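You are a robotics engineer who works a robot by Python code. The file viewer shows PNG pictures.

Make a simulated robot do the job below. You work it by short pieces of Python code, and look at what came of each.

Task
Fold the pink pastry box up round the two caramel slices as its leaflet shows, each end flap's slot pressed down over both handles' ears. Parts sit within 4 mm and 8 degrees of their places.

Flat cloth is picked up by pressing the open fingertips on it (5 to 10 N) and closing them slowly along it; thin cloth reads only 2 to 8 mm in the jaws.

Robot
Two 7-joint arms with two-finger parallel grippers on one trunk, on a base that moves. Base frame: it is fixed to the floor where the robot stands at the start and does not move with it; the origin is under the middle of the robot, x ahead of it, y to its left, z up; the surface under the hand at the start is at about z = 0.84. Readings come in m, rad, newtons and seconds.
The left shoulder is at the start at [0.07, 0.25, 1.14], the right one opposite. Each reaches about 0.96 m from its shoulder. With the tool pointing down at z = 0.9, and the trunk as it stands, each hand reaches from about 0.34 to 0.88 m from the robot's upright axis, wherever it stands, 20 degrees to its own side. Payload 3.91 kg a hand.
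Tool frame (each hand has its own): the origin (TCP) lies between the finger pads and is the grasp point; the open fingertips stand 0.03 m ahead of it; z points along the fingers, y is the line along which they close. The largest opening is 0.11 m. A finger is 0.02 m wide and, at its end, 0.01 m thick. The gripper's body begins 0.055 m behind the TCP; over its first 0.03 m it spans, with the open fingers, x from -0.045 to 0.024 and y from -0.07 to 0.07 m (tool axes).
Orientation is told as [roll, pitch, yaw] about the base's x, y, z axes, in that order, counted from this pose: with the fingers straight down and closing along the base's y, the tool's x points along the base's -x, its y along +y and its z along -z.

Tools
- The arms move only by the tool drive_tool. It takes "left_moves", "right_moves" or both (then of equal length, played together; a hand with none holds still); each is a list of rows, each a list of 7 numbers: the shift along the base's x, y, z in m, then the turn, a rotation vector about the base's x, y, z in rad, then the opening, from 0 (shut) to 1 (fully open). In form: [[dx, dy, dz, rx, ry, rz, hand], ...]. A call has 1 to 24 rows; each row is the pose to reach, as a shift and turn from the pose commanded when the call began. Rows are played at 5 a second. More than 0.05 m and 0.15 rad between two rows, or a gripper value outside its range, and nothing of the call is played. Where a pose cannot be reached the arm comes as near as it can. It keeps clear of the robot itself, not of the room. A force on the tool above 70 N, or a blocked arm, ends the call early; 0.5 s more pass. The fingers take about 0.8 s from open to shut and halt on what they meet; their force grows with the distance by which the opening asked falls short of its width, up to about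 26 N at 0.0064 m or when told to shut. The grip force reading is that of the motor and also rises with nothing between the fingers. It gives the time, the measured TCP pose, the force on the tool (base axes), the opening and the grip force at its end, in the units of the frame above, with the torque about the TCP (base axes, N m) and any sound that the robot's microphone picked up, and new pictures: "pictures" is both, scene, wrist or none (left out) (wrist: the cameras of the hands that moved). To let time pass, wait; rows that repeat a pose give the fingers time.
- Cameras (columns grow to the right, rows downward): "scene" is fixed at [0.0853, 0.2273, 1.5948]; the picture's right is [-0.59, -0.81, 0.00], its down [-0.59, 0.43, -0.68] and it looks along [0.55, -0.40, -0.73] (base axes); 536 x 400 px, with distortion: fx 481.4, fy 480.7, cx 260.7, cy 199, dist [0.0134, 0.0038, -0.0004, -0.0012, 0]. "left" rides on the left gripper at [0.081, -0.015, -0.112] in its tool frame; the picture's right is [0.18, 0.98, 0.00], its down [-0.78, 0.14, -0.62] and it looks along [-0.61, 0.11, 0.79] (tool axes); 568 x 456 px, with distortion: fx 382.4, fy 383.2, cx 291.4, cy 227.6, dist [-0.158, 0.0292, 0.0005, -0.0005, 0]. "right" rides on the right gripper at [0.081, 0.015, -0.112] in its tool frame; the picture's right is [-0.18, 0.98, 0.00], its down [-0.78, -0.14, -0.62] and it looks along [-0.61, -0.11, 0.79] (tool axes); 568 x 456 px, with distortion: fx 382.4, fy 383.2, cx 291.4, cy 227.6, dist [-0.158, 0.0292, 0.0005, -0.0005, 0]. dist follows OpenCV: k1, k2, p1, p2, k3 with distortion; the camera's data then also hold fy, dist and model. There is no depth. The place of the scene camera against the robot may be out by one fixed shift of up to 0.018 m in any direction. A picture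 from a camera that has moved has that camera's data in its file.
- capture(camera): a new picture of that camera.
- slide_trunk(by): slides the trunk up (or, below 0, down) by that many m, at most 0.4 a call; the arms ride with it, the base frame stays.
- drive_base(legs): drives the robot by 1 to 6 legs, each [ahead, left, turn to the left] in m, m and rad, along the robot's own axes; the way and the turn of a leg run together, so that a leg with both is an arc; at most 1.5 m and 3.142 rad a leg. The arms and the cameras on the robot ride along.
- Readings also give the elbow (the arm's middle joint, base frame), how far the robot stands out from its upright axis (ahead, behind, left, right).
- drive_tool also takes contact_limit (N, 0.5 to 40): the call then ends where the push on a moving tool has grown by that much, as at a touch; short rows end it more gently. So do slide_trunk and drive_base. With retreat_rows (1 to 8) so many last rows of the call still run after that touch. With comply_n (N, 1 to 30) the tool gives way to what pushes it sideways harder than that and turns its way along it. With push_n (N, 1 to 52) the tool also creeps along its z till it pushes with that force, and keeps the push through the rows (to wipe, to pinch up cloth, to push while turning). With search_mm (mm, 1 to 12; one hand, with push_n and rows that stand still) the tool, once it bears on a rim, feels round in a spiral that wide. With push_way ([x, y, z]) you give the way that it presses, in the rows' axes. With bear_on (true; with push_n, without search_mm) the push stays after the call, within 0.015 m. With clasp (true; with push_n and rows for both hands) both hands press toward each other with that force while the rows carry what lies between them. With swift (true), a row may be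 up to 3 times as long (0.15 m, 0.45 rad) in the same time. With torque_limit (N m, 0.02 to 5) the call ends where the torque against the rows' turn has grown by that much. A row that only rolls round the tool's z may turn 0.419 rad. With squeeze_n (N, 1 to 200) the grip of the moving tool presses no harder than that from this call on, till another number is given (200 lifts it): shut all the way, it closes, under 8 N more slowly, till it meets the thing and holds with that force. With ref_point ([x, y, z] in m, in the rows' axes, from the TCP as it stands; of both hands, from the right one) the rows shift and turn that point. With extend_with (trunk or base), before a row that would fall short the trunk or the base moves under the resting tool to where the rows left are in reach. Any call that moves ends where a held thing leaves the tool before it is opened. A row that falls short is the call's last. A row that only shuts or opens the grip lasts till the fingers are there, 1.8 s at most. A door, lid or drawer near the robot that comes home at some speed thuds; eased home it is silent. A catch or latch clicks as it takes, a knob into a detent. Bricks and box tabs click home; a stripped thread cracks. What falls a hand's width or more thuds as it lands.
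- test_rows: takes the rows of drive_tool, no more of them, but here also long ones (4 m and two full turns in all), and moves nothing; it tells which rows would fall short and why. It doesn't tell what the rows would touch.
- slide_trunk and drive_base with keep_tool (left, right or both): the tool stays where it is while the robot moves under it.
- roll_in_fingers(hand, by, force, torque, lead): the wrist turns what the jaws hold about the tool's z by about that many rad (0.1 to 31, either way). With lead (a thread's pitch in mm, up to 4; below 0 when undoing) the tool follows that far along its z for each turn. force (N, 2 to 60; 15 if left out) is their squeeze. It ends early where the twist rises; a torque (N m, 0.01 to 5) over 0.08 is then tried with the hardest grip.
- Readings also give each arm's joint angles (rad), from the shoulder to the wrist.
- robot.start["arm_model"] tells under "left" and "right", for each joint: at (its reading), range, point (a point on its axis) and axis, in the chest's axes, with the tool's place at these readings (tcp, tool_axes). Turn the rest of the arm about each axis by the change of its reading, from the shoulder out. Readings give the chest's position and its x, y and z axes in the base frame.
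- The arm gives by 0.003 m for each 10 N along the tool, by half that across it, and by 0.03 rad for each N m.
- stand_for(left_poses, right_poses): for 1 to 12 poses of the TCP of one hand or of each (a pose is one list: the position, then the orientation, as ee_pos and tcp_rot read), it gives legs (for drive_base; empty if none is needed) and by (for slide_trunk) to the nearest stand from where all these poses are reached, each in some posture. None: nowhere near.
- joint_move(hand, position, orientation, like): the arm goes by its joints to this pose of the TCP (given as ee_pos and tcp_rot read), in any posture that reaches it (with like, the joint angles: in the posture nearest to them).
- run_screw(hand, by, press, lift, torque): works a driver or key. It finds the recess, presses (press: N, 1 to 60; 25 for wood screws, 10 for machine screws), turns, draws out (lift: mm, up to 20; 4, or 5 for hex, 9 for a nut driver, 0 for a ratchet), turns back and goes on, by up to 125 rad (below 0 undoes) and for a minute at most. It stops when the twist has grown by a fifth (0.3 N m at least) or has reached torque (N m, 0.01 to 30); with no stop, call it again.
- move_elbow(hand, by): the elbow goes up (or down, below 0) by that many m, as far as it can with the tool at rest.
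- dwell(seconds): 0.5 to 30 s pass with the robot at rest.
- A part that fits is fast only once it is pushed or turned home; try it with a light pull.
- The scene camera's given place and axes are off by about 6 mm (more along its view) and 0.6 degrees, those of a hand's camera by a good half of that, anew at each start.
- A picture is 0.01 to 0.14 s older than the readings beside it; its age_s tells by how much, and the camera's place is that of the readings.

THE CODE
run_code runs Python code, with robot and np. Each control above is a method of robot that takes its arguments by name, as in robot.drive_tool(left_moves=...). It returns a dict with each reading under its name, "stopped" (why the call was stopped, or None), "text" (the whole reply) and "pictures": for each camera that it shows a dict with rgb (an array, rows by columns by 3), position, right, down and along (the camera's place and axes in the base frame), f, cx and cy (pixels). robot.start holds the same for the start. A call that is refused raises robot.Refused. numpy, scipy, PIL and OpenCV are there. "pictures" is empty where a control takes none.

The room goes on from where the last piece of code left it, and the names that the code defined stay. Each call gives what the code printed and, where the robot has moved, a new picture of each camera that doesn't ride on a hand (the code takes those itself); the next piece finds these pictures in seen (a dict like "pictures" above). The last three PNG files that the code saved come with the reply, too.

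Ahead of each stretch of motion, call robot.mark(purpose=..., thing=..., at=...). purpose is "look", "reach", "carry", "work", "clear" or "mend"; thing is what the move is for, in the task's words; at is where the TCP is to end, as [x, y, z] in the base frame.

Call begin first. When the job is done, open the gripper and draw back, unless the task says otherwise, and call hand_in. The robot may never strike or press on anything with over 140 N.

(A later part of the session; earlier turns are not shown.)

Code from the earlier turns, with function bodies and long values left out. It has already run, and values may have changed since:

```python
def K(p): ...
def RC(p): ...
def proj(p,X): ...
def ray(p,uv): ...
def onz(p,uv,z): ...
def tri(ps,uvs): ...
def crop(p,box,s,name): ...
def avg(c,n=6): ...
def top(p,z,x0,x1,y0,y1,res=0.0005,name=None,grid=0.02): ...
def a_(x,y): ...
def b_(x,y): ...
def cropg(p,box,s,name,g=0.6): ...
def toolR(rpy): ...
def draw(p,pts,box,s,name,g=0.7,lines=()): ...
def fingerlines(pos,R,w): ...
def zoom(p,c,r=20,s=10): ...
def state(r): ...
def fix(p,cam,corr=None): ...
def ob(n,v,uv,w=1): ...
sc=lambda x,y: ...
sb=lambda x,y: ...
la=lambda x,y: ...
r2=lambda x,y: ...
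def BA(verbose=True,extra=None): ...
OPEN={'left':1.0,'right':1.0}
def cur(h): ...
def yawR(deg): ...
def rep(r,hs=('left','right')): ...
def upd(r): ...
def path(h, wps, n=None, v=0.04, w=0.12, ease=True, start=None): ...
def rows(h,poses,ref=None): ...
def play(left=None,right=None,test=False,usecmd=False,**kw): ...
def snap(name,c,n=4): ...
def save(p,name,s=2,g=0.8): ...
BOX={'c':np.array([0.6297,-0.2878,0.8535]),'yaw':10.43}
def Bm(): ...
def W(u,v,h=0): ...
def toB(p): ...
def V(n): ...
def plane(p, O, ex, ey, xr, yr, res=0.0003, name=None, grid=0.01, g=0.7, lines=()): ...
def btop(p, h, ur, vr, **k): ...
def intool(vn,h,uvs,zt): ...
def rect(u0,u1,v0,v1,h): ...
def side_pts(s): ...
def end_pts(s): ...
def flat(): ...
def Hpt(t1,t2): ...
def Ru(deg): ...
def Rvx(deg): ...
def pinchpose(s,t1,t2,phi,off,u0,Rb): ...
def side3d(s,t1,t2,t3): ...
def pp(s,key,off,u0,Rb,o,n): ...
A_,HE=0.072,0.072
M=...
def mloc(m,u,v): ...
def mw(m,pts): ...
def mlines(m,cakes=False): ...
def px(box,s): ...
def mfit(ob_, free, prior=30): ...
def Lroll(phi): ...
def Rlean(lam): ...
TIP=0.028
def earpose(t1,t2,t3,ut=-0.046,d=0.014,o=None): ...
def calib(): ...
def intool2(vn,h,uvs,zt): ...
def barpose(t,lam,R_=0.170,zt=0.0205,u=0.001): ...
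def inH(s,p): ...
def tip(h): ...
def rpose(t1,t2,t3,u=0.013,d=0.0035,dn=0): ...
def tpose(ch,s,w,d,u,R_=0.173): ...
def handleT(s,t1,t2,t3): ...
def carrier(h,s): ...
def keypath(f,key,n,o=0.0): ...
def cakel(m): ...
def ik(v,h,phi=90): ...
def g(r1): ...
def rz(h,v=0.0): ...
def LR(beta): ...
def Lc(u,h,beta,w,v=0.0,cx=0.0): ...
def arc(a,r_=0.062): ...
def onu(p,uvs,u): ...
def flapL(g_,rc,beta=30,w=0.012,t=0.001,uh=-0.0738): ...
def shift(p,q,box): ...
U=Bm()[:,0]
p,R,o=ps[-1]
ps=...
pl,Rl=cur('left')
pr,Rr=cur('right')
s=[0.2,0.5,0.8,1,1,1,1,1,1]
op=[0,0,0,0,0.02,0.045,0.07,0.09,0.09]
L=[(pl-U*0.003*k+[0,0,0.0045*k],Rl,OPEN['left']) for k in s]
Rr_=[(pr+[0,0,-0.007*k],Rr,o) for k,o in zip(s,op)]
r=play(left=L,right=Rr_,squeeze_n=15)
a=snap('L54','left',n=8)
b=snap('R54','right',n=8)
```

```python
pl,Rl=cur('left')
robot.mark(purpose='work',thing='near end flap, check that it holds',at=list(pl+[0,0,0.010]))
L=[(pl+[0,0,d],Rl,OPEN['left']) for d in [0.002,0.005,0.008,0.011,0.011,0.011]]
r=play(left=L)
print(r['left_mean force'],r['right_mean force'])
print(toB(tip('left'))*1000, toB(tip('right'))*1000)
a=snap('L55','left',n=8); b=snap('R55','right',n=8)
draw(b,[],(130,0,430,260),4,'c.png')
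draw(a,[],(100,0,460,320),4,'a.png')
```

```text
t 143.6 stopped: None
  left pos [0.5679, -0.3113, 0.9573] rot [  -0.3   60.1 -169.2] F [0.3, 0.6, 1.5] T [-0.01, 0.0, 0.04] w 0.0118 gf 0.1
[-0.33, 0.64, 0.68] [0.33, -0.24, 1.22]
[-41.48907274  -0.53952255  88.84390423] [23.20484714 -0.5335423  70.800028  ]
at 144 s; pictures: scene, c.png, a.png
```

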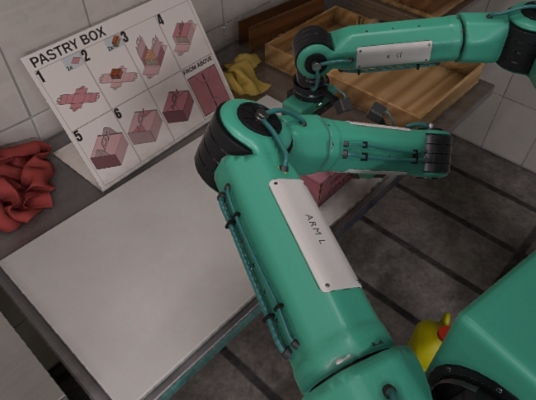

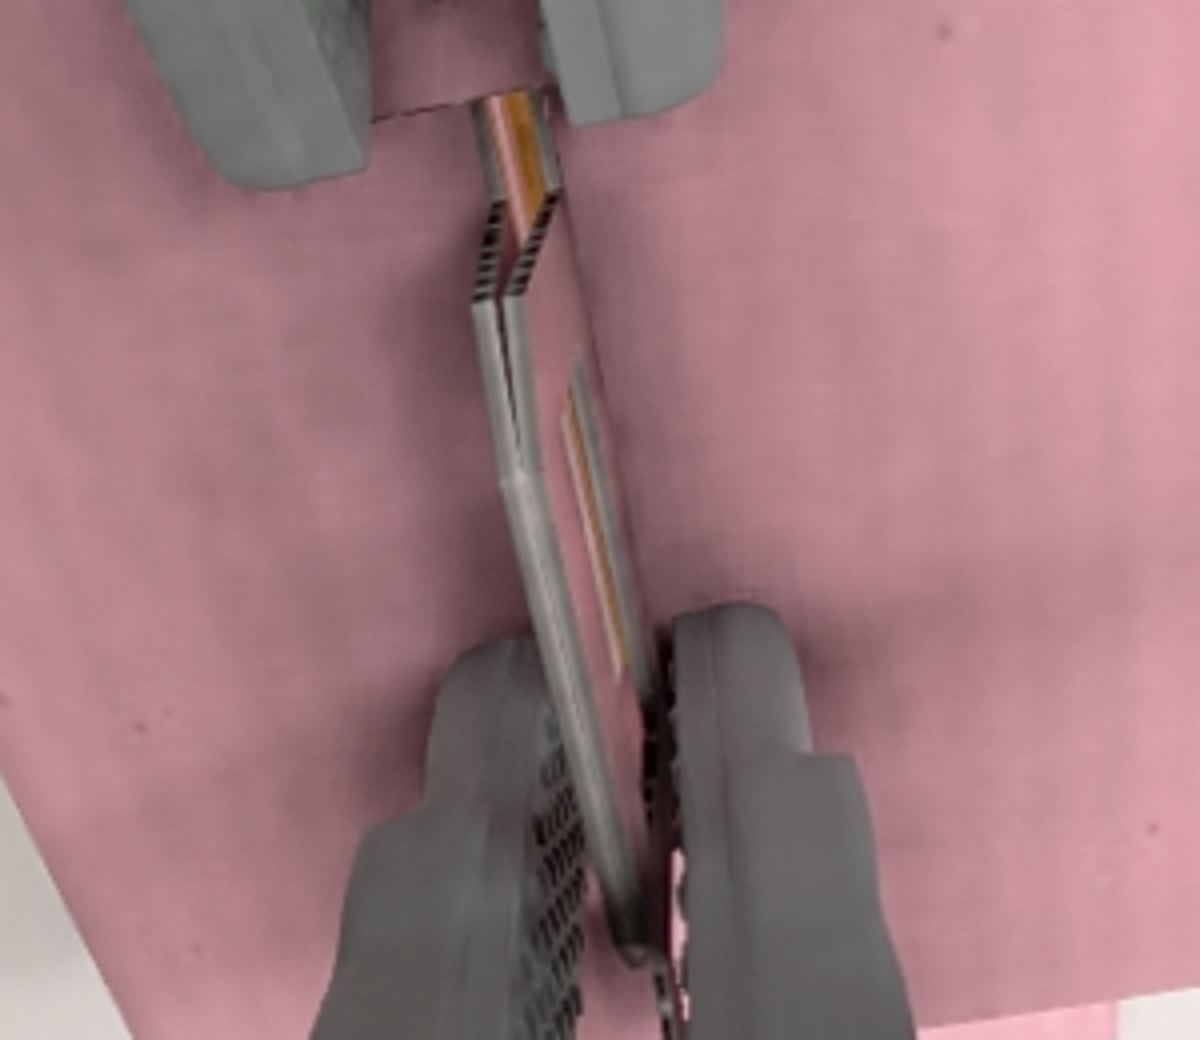

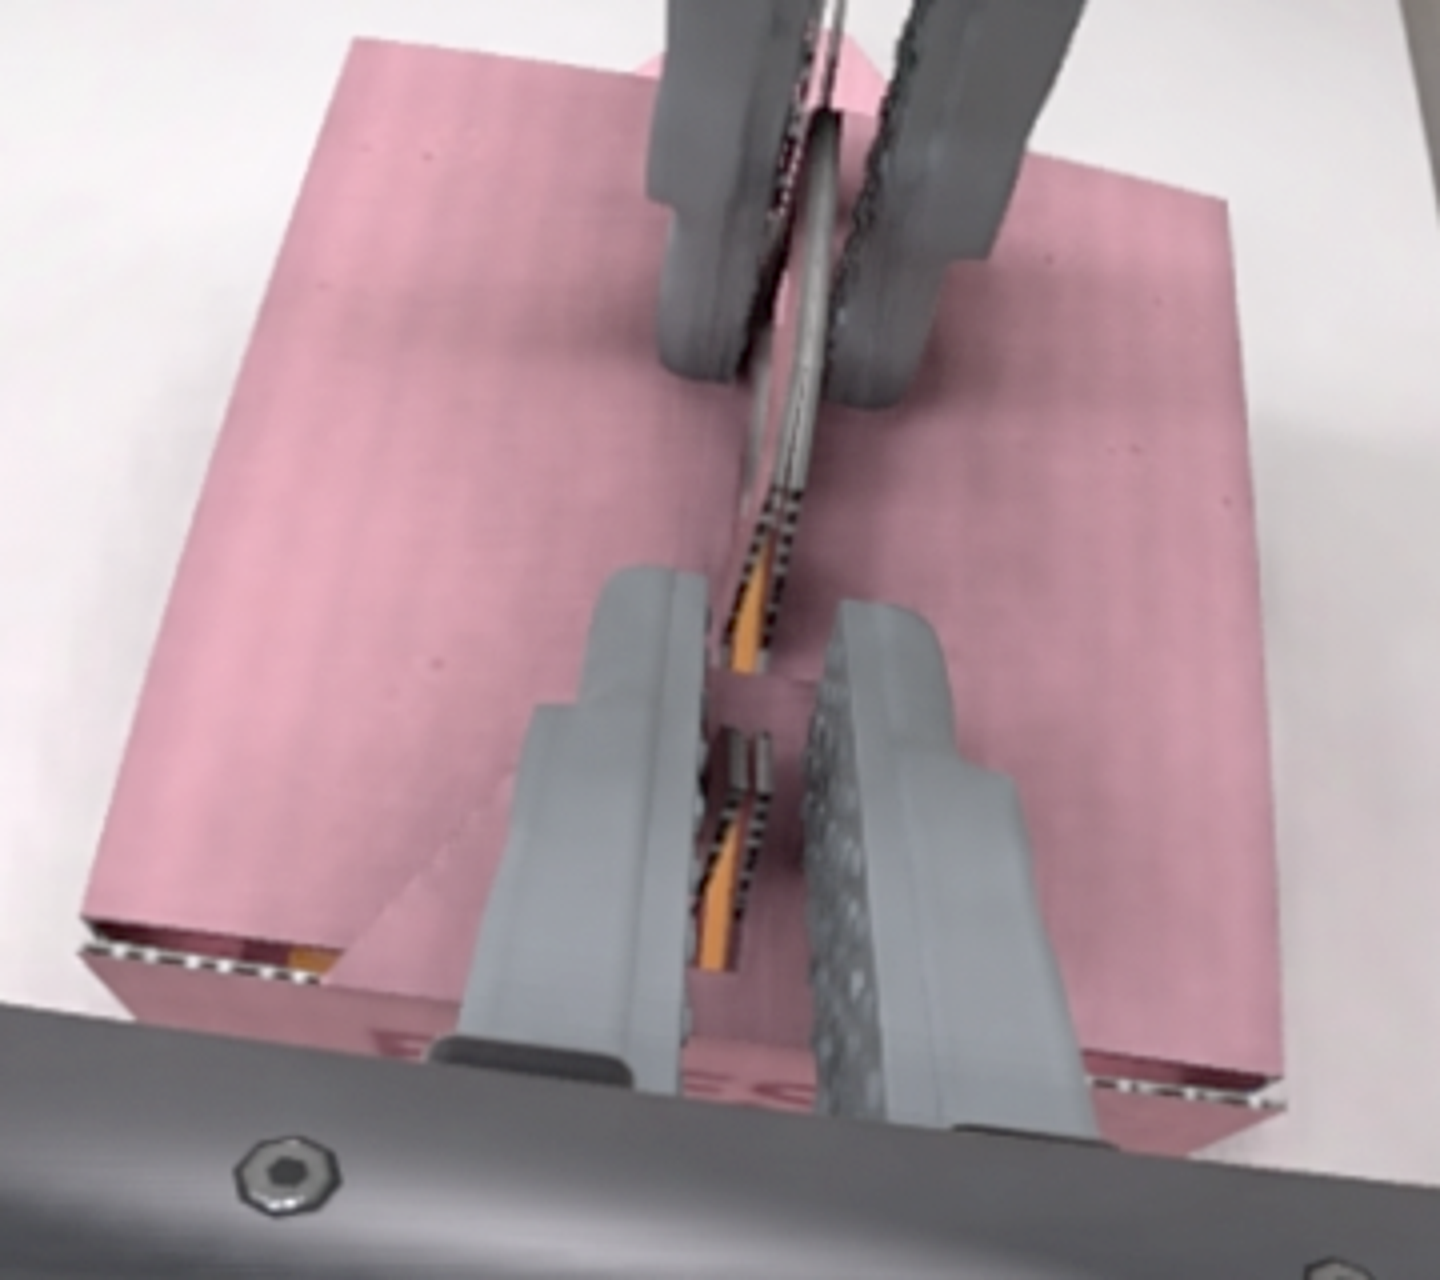

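```python
pr,Rr=cur('right')
robot.mark(purpose='mend',thing='near end flap and wall',at=list(Lc(-0.062,0.079,30,0.012)[0]))
L=[Lc(u/1000,h/1000,30,0.012,v=-0.001) for u,h in [(-46,89),(-54,88.5),(-61,87.5),(-65,86),(-65,84.5),(-64.5,83),(-64,81.5),(-63.5,80),(-63,79),(-63,79)]]
Rr_=[(pr,Rr,o) for o in [0.06,0.04,0.02,0,0,0,0,0,0,0]]
r=play(left=L,right=Rr_,squeeze_n=20)
print(r['left_mean force'],r['right_mean force'])
print(toB(tip('left'))*1000, toB(tip('right'))*1000)
a=snap('L56','left',n=8); b=snap('R56','right',n=8)
draw(b,[],(160,0,360,110),7,'c.png')
draw(a,[],(100,50,460,320),4,'a.png')
```

```text
t 146.5 stopped: None
  left pos [0.5486, -0.3159, 0.9488] rot [   0.3   60.  -169.1] F [-0.2, 0.3, 4.8] T [0.03, -0.07, 0.02] w 0.0118 gf 0.0
  right pos [0.655, -0.2945, 0.9526] rot [ 0.  -0.1 11.1] F [-0.6, -0.8, 0.7] T [0.0, 0.02, 0.01] w 0.0027 gf 20.1
Traceback (most recent call last):
  File "code95", line 6, in <module>
    print(r['left_mean force'],r['right_mean force'])
          ~^^^^^^^^^^^^^^^^^^^
KeyError: 'left_mean force'
at 147 s; pictures: scene
```

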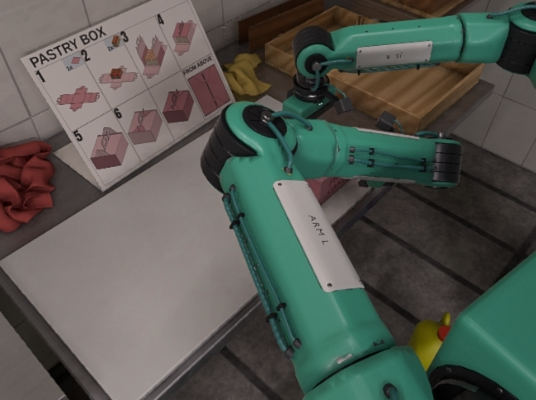

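```python
print(toB(tip('left'))*1000, toB(tip('right'))*1000)
a=snap('L56','left',n=8); b=snap('R56','right',n=8)
draw(b,[],(160,0,360,110),7,'c.png')
draw(a,[],(100,50,460,320),4,'a.png')
```

```text
[-61.33969207  -1.62268915  80.29538497] [22.97045539 -0.66390098 70.100014  ]
at 147 s; pictures: c.png, a.png
```

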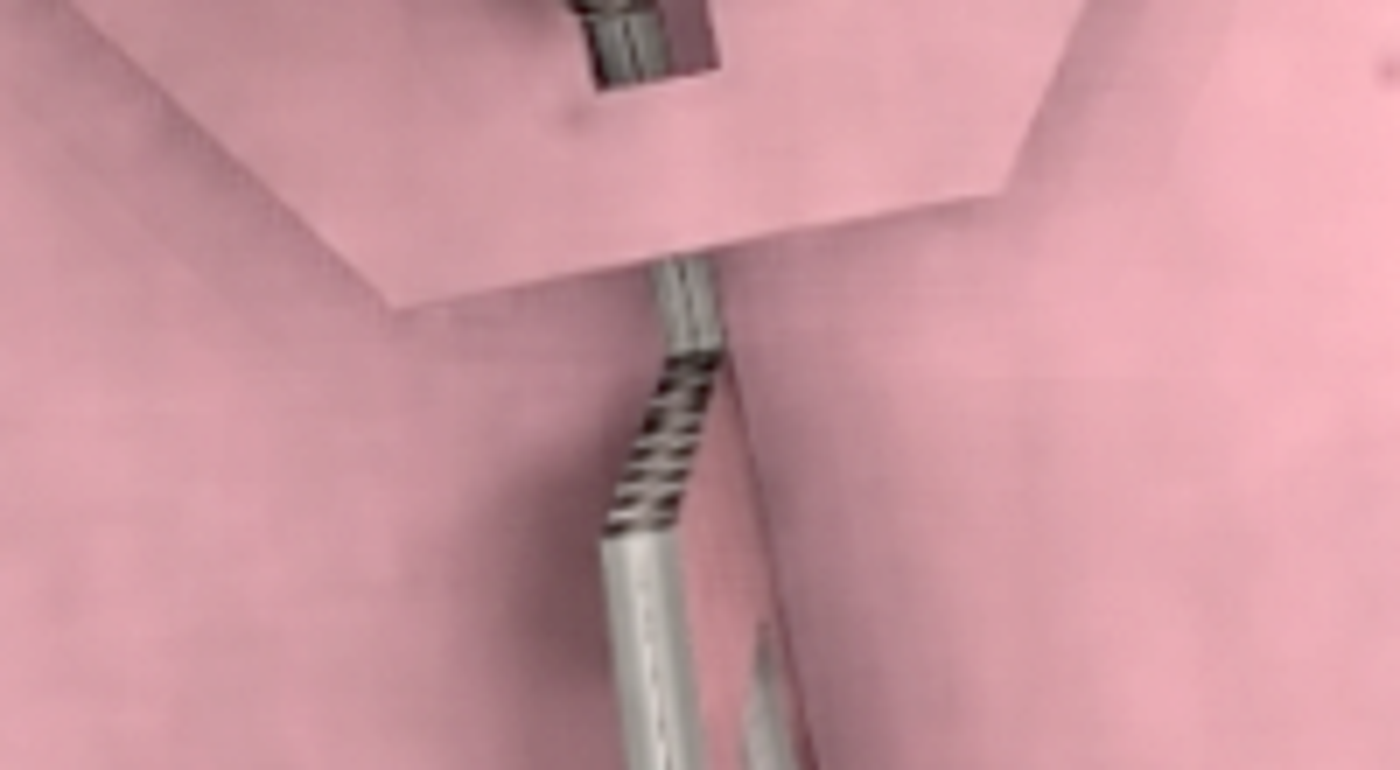

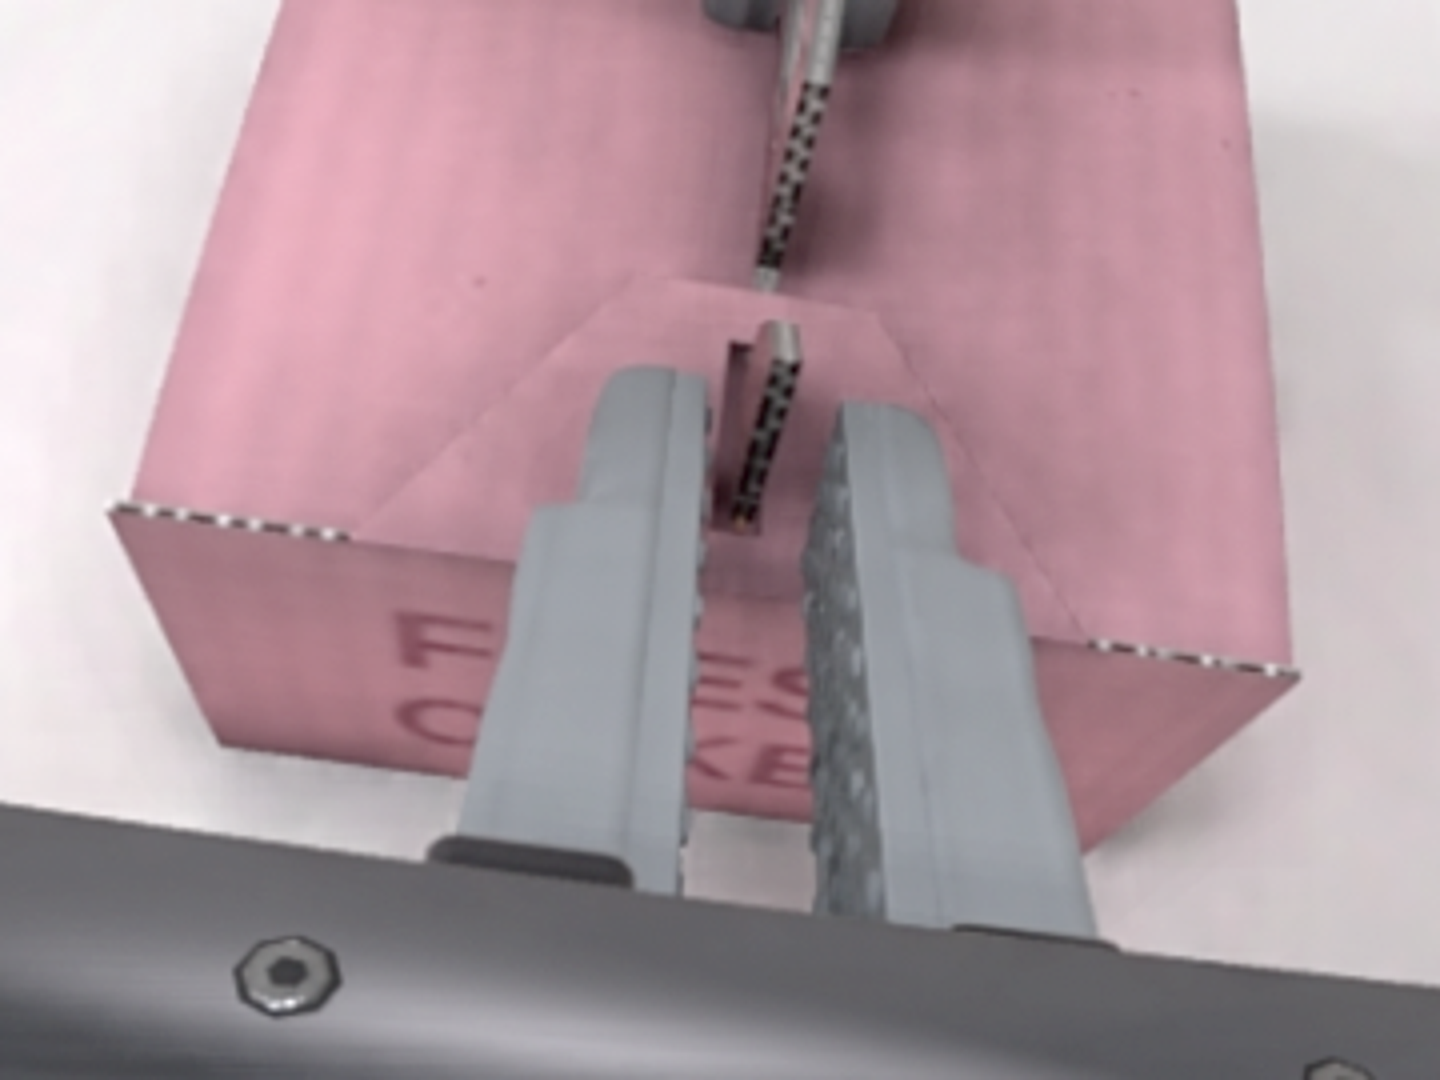

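```python
pl,Rl=cur('left'); pr,Rr=cur('right'); Vv=Bm()[:,1]
robot.mark(purpose='work',thing='near end flap, pressed over the ears',at=list(pl+U*0.016))
s=[0.08,0.2,0.35,0.5,0.65,0.8,0.92,1,1,1,1]
L=[(pl+U*0.017*k+[0,0,-0.0055*min(1,k*1.5)],Rl,OPEN['left']) for k in s]
Rr_=[(pr+Vv*0.001*min(1,3*k)+[0,0,0.002*k],Rr,0) for k in s]
r=play(left=L,right=Rr_)
print(r['text'])
print(toB(tip('left'))*1000, toB(tip('right'))*1000)
a=snap('L57','left',n=8); b=snap('R57','right',n=8)
draw(b,[],(160,0,360,110),7,'c.png')
draw(a,[],(100,50,460,320),4,'a.png')
```

```text
t 148.8 stopped: None
  left pos [0.5661, -0.3141, 0.9475] rot [   0.5   60.7 -168.7] F [0.9, -0.3, 15.5] T [0.1, -0.33, 0.02] w 0.0118 gf 0.1
  right pos [0.6552, -0.2949, 0.95] rot [-0.2 -0.2 11.3] F [0.4, -2.5, -1.1] T [-0.03, -0.09, 0.08] w 0.0027 gf 20.3
time: 148.8
left_ee_pos: [0.5661, -0.3141, 0.9475]
left_tcp_rot: [0.009, 1.059, -2.945]
left_contact_force: [0.9, -0.3, 15.5]
left_mean force: [0.51, 0.1, 15.43]
left_wrist_torque: [0.1, -0.33, 0.02]
left_grip_width: 0.0118
left_finger_force: 0.1
left_joint angles: [1.71, -0.204, -1.963, 1.646, 0.749, -1.686, -0.99]
left_elbow: [0.4546, -0.0099, 1.1925]
right_ee_pos: [0.6552, -0.2949, 0.95]
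right_tcp_rot: [-0.003, -0.003, 0.197]
right_contact_force: [0.4, -2.5, -1.1]
right_mean force: [0.81, -2.81, -1.33]
right_wrist_torque: [-0.03, -0.09, 0.08]
right_grip_width: 0.0027
right_finger_force: 20.3
right_joint angles: [1.639, 0.51, -1.686, 1.494, -1.511, 1.492, -2.36]
right_elbow: [0.4291, -0.5901, 1.1708]
left joints allow a turn about the tool's z of: [1.745, -4.538]
right joints allow a turn about the tool's z of: [5.411, -0.524]
trunk travel left (down, up): [-0.583, 0.357]
robot x, y, heading: [0.0013, -0.1557, -0.002]
stands out: [0.709, 0.29, 0.319, 0.506]
chest position: [0.0042, -0.1617, 1.1479]
chest axes: [[1.0, 0.0003, -0.0038], [-0.0003, 1.0, 0.0014], [0.0038, -0.0014, 1.0]]
[-43.64956258  -3.14384895  79.28771797] [23.14736617 -1.17817965 67.500252  ]
at 149 s; pictures: scene, c.png, a.png
```

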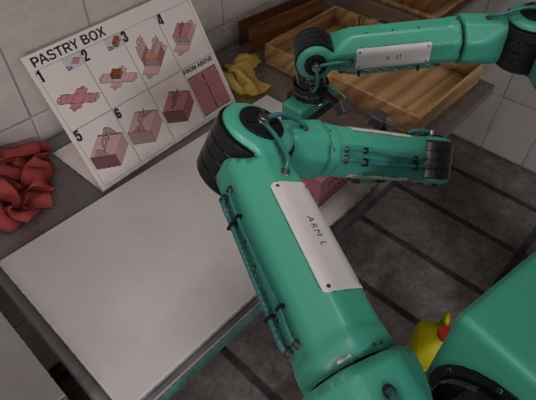

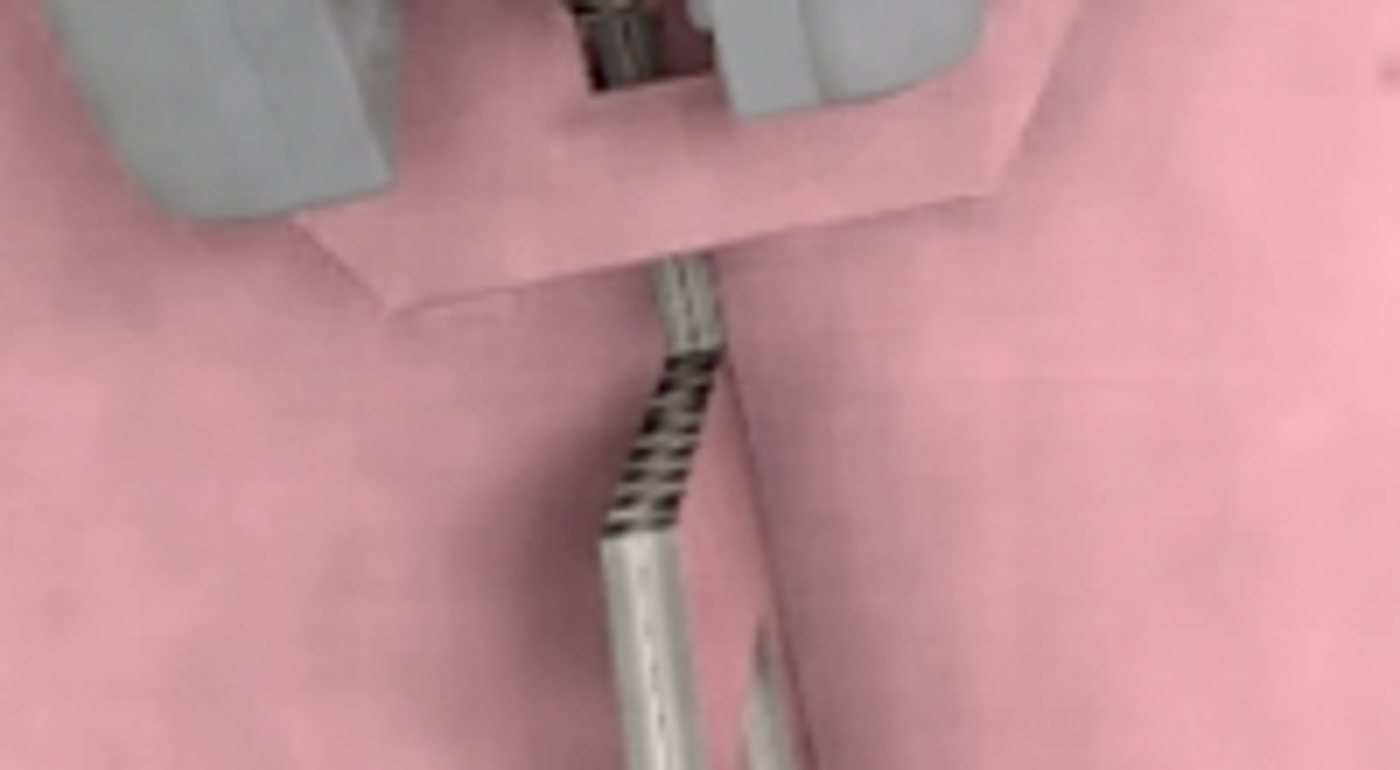

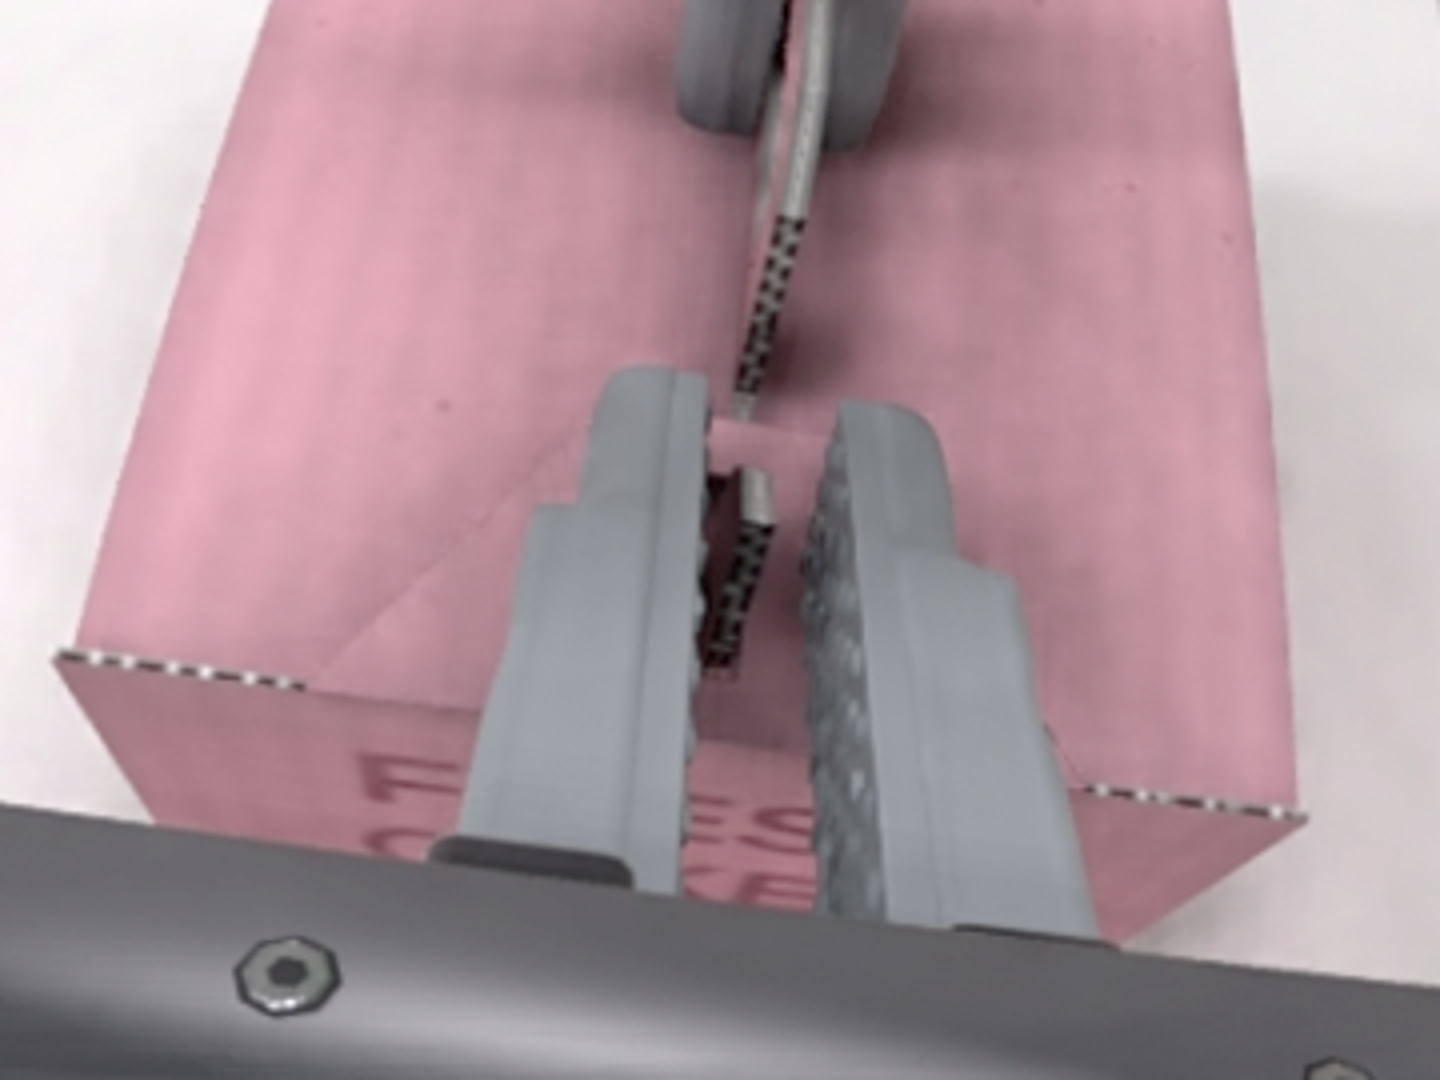

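```python
pl,Rl=cur('left'); pr,Rr=cur('right')
robot.mark(purpose='reach',thing='near ears, to hold the box',at=list(pl+Vv*0.0025))
s=[0.3,0.7,1,1,1,1,1,1]
wl=[0.012,0.012,0.012,0.0085,0.005,0.002,0,0]
L=[(pl+Vv*0.0027*k+[0,0,0.0035*k]-U*0.001*k,Rl,w/0.11) for k,w in zip(s,wl)]
Rr_=[(pr+[0,0,-0.001*k],Rr,0) for k in s]
r=play(left=L,right=Rr_,squeeze_n=15)
print(r.get('left_mean force'),r.get('right_mean force'))
print(toB(tip('left'))*1000, toB(tip('right'))*1000)
a=snap('L58','left',n=8); b=snap('R58','right',n=8)
draw(b,[],(160,0,360,110),7,'c.png')
draw(a,[],(100,50,460,320),4,'a.png')
```

```text
t 151.3 stopped: None
  left pos [0.5629, -0.3113, 0.9483] rot [   0.5   60.2 -169.1] F [0.7, -2.2, 7.8] T [0.07, -0.23, -0.02] w 0.002 gf 13.4
  right pos [0.6551, -0.2939, 0.9506] rot [-0.1 -0.1 11.2] F [-1.0, 2.1, 0.2] T [0.03, 0.05, -0.07] w 0.0028 gf 15.6
[0.7, -0.94, 7.99] [-1.57, 0.41, -0.04]
[-4.63713142e+01  6.63927016e-02  7.98928687e+01] [23.21067194 -0.1216643  68.10007   ]
at 151 s; pictures: scene, c.png, a.png
```

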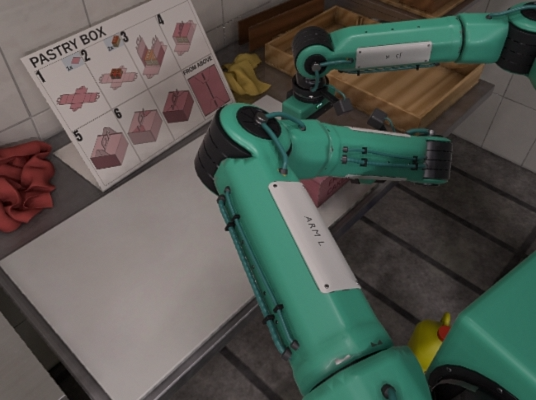

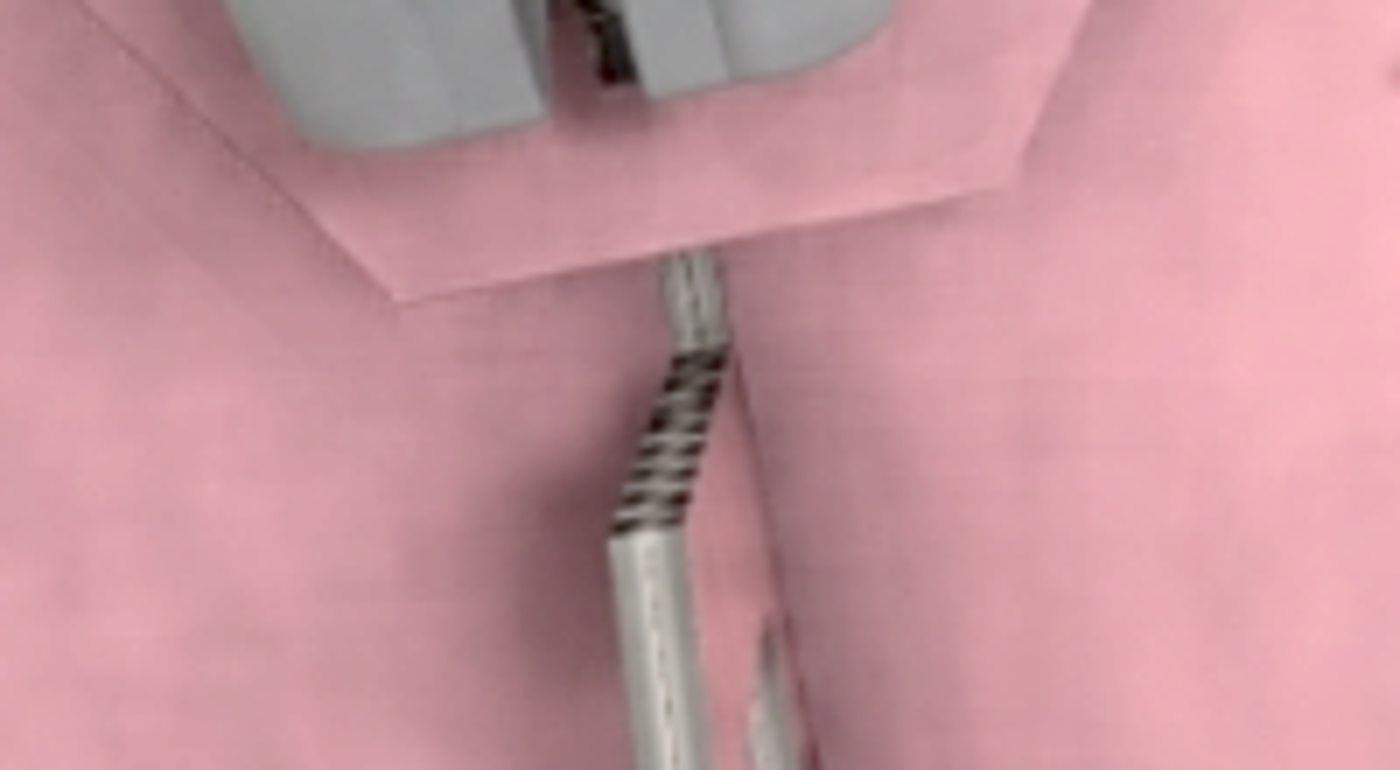

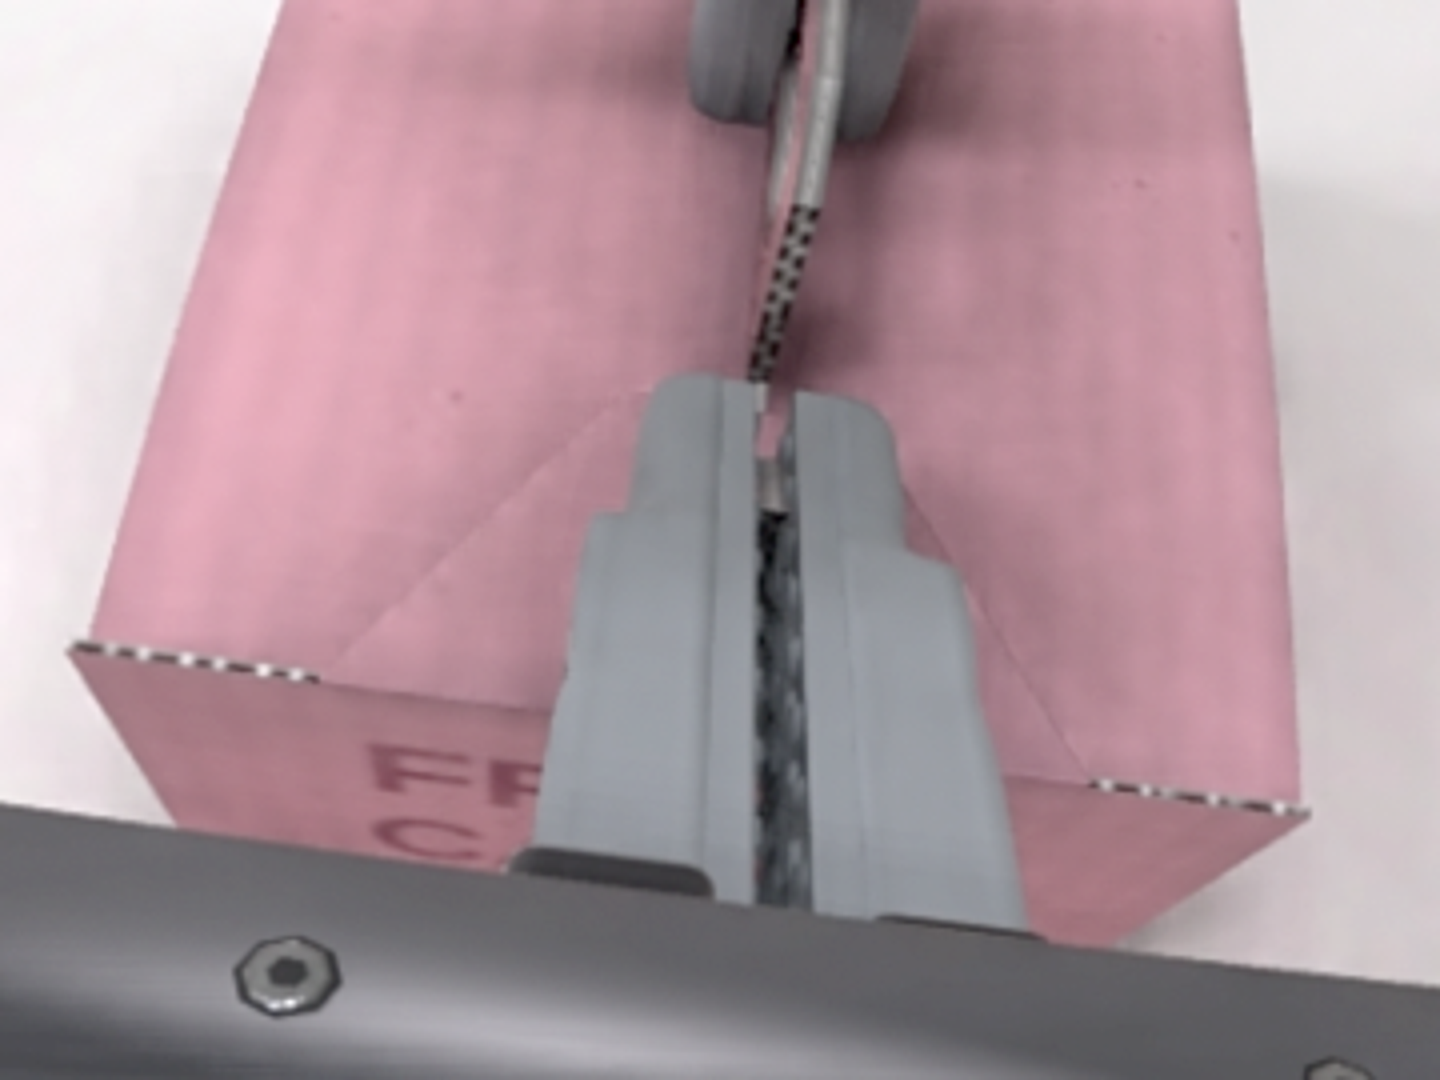

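```python
def RF(a,w,dz=0.0,fl=0.0,beyond=0.0):
    # corner-to-corner pinch on the far wall at angle a
    a_=np.radians(a); e=np.array([np.cos(a_),0,np.sin(a_)]); e2=np.array([np.cos(a_+np.radians(fl)),0,np.sin(a_+np.radians(fl))])
    c1=np.array([A_,-0.066,0])+e*0.0725; c2=np.array([A_,0.0145,0])+e*0.0725+e2*0.0395
    y=(c2-c1)/np.linalg.norm(c2-c1); z=np.array([0,0,-1.]); z=z-y*(z@y); z/=np.linalg.norm(z)
    R=Bm()@np.c_[np.cross(y,z),y,z]; c=(c1+c2)/2
    return W(*c)-R[:,2]*(TIP-0.0015-beyond)+[0,0,dz],R,w/0.11
for a_ in(0,20,45): print(np.round(RF(a_,.1)[0],4))
pr,Rr=cur('right')
wps=[(W(0.035,-0.001,0.080+TIP),Rr,0.25),(W(0.09,-0.004,0.085+TIP),yawR(BOX['yaw']-5),0.5),RF(0,0.104,dz=0.05),RF(0,0.104,dz=0.0)]
play(right=wps,test=True)
# leaflet foot from the scene picture
c=snap('S58','scene',n=6)
for uv in[(103,190),(233,104)]:
    print(np.round(toB(onz(c,np.array([uv],float),0.853)[0])*1000),np.round(toB(onz(c,np.array([uv],float),0.842)[0])*1000))
draw(V('L38'),[],(0,0,568,300),2,'a.png',lines=[[W(0.24,v,-0.01) for v in(-0.1,0.3)],[W(0.26,v,-0.01) for v in(-0.1,0.3)],[W(0.28,v,-0.01) for v in(-0.1,0.3)]])
```

```text
[ 0.7985 -0.2923  0.881 ]
[ 0.7921 -0.2972  0.9122]
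[ 0.7708 -0.3056  0.9449]
every row is in reach
[300. 337.  -2.] [311. 333. -12.]
[313. -69.  -2.] [324. -79. -13.]
at 151 s; pictures: scene, a.png
```

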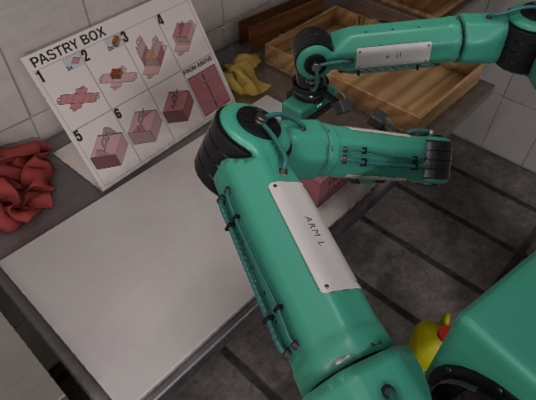

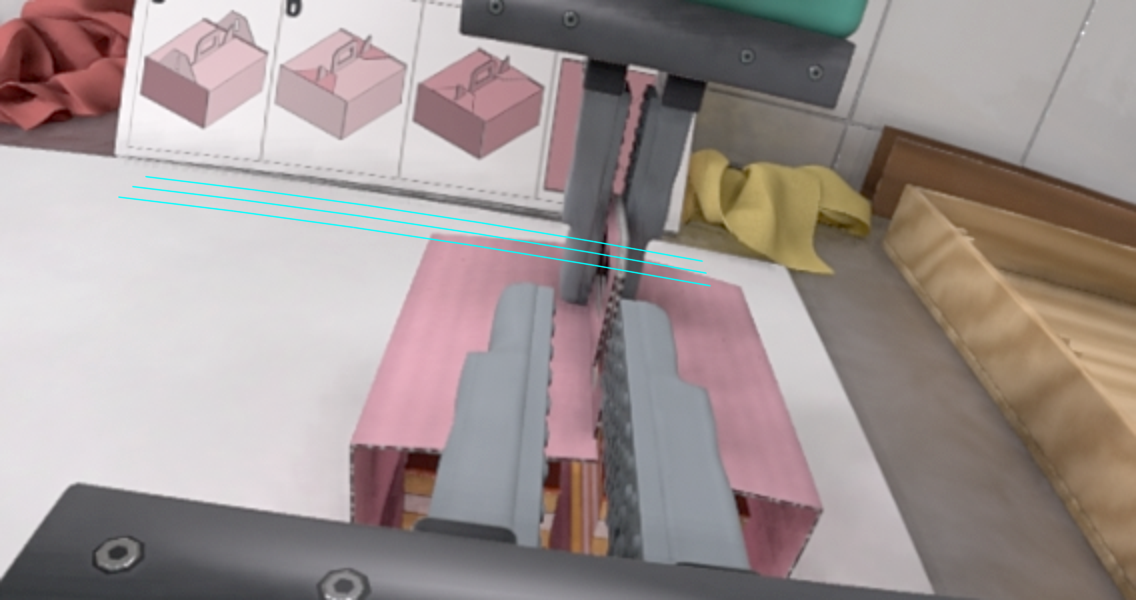

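```python
pr,Rr=cur('right')
goal=RF(0,0.105,dz=0.025)
robot.mark(purpose='reach',thing='far end wall',at=list(goal[0]))
ps=[(pr,Rr,0.05),(pr+[0,0,0.002],Rr,0.14),(pr+U*0.006+[0,0,0.009],Rr,0.25)]
ps+=path('right',[(W(0.06,-0.001,0.086+TIP),Rr,0.45),(W(0.105,-0.008,0.084+TIP),yawR(BOX['yaw']-8),0.7),RF(0,0.105,dz=0.058),goal],start=ps[-1],v=0.025,w=0.1)
print(len(ps))
r=play(right=ps); rep(r,['left'])
a=snap('L59','left',n=6); b=snap('R59','right',n=8)
draw(b,[],(0,0,568,330),2,'c.png',lines=mlines(dict(M,n1=90,n2=90)))
draw(a,[],(50,0,500,320),3,'a.png')
```

```text
13
t 154.4 stopped: None
  right pos [0.799, -0.293, 0.9076] rot [  0.    0.  -15.2] F [-0.1, 0.0, 0.3] T [-0.02, -0.02, 0.01] w 0.1052 gf 0.0
t 154.4 stopped: None
  left pos [0.5628, -0.311, 0.948] rot [   0.5   60.2 -169. ] F [0.3, -1.4, 7.0] T [0.01, -0.25, -0.02] w 0.002 gf 13.7
code8:15: RuntimeWarning: invalid value encountered in cast
  cv2.polylines(im,[np.round(f(LL)*16).astype(np.int32)],False,(0,255,255),1,cv2.LINE_AA,4)
at 154 s; pictures: scene, c.png, a.png
```

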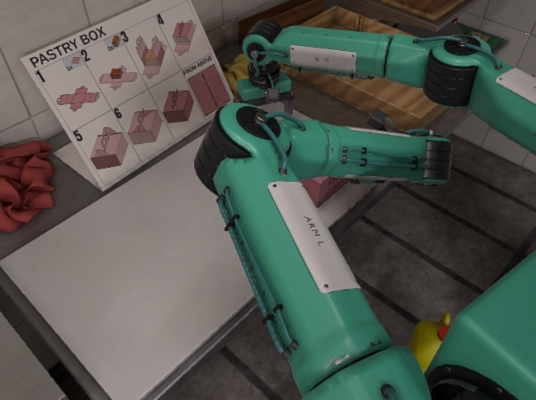

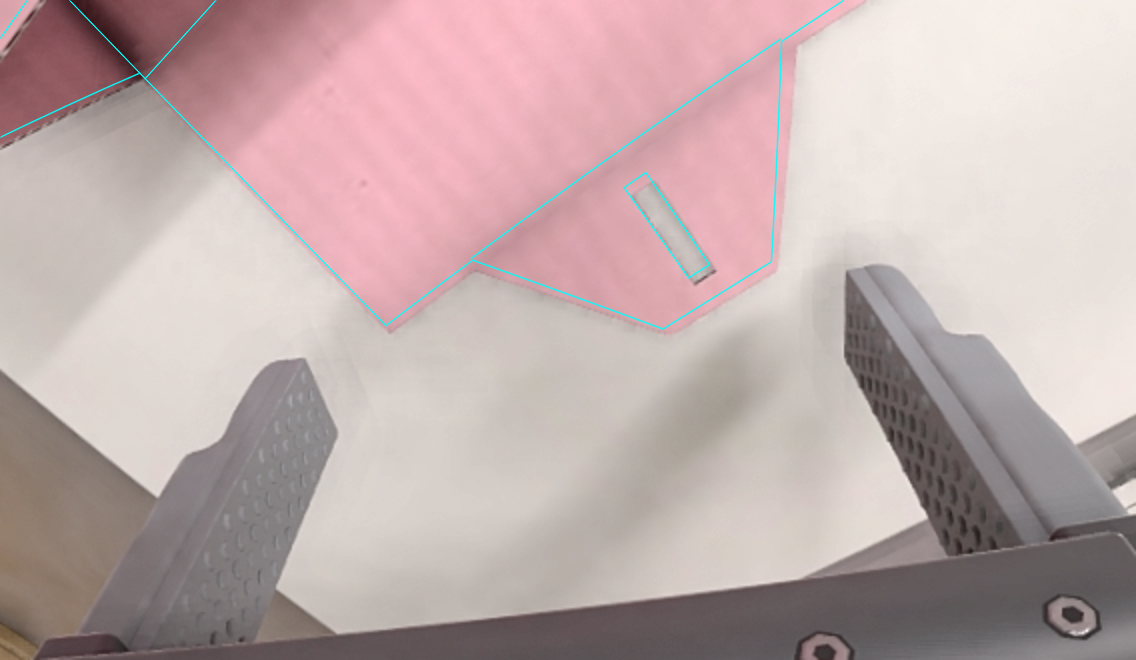

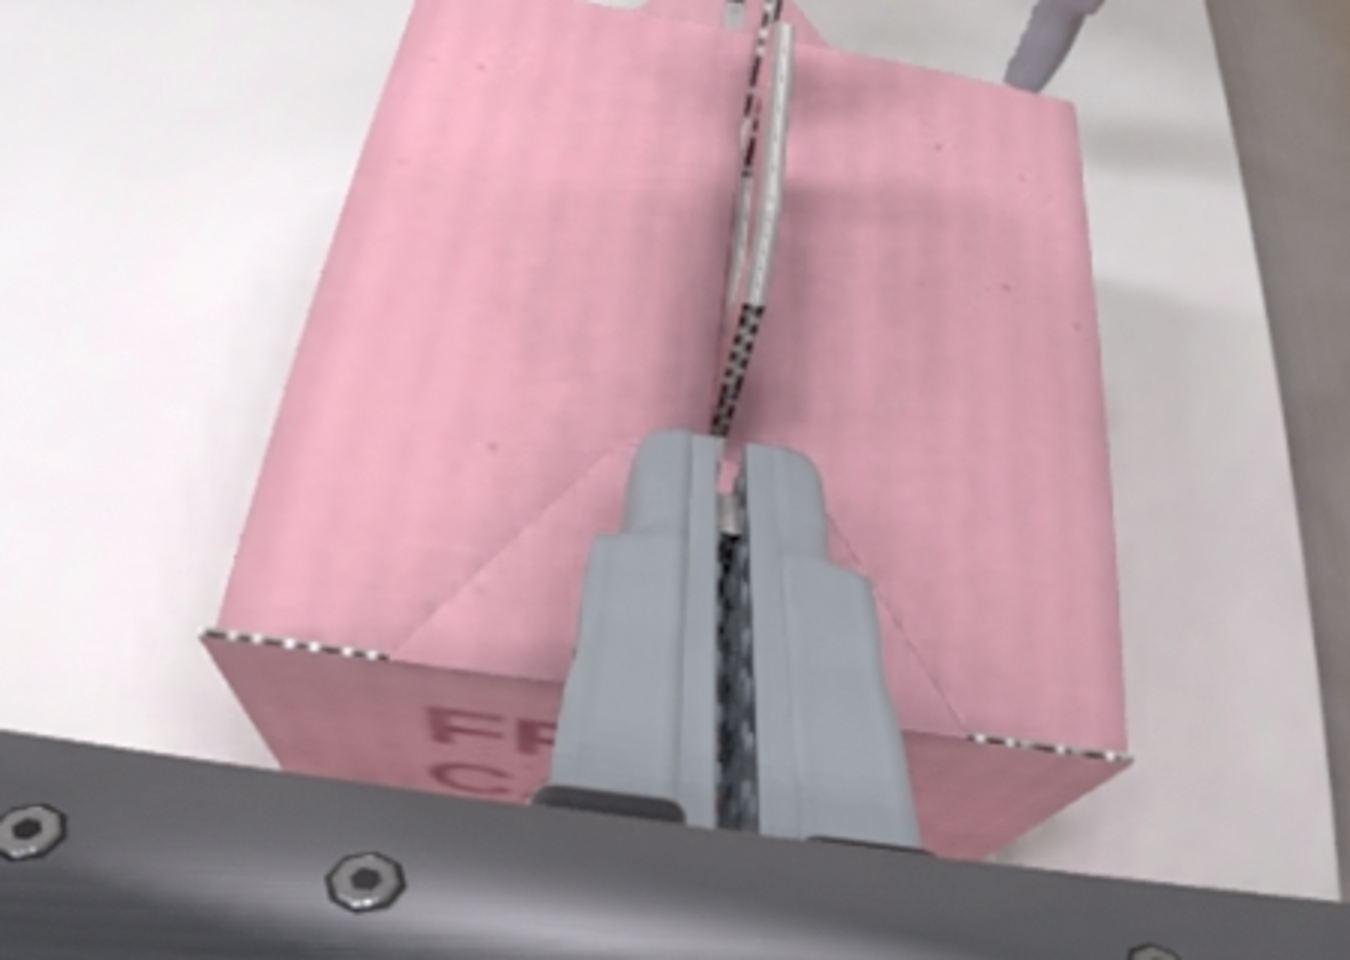

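```python
f2=px((0,0),2)
P={k:toB(onz(b,np.array([f2(*uv)]),0.8545)[0]) for k,uv in dict(c1=(391,333),c2=(777,270),t1=(668,333),k1=(476,269),k2=(797,46),b=(146,78),s1=(705,278),s0=(640,188)).items()}
for k,v in P.items(): print(k,np.round(v*1000,1))
off=(P['c1']+P['c2'])/2-np.array([0.16425,-0.02575,0]); off[2]=0; print(off*1000, np.linalg.norm(P['c1']-P['c2']))
OFF=Bm()@off
def RFo(*a,**k):
    p,R,o=RF(*a,**k); return p+OFF,R,o
robot.mark(purpose='reach',thing='far end wall',at=list(RFo(0,0.1)[0]))
r=play(right=[RFo(0,0.104,dz=0.018),RFo(0,0.102,dz=0.009),RFo(0,0.100,dz=0.005)])
r=play(right=[RFo(0,0.100,dz=d) for d in(0.0035,0.002,0.0005,-0.001,-0.0025,-0.004)],contact_limit=3)
b=snap('R60','right',n=8)
draw(b,[],(0,0,568,330),2,'c.png')
```

```text
c1 [146.8 -66.4   0. ]
c2 [186.7  14.6   0. ]
t1 [185.7 -14.1   0. ]
k1 [146.7 -39.8   0. ]
k2 [147.1  41.2   0. ]
b [ 72.2 -65.8   0. ]
s1 [178.9   0.3   0. ]
s0 [ 1.532e+02 -1.000e-01  0.000e+00]
[ 2.48009685 -0.16290276  0.        ] 0.09032065661636776
t 155.9 stopped: None
  right pos [0.8026, -0.2907, 0.8853] rot [  0.   -0.1 -15.2] F [0.2, 0.0, -0.3] T [0.02, 0.02, -0.01] w 0.0995 gf 0.0
t 157.6 stopped: stopped in row 6 (right hand): the force on the tool changed by as much as was asked; the commanded pose now lies on the row's line, as far along as the tool got
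  right pos [0.7997, -0.2916, 0.8824] rot [  0.   -0.1 -15.2] F [0.7, -0.4, 1.4] T [0.01, 0.0, -0.02] w 0.0995 gf 0.0
at 158 s; pictures: scene, c.png
```

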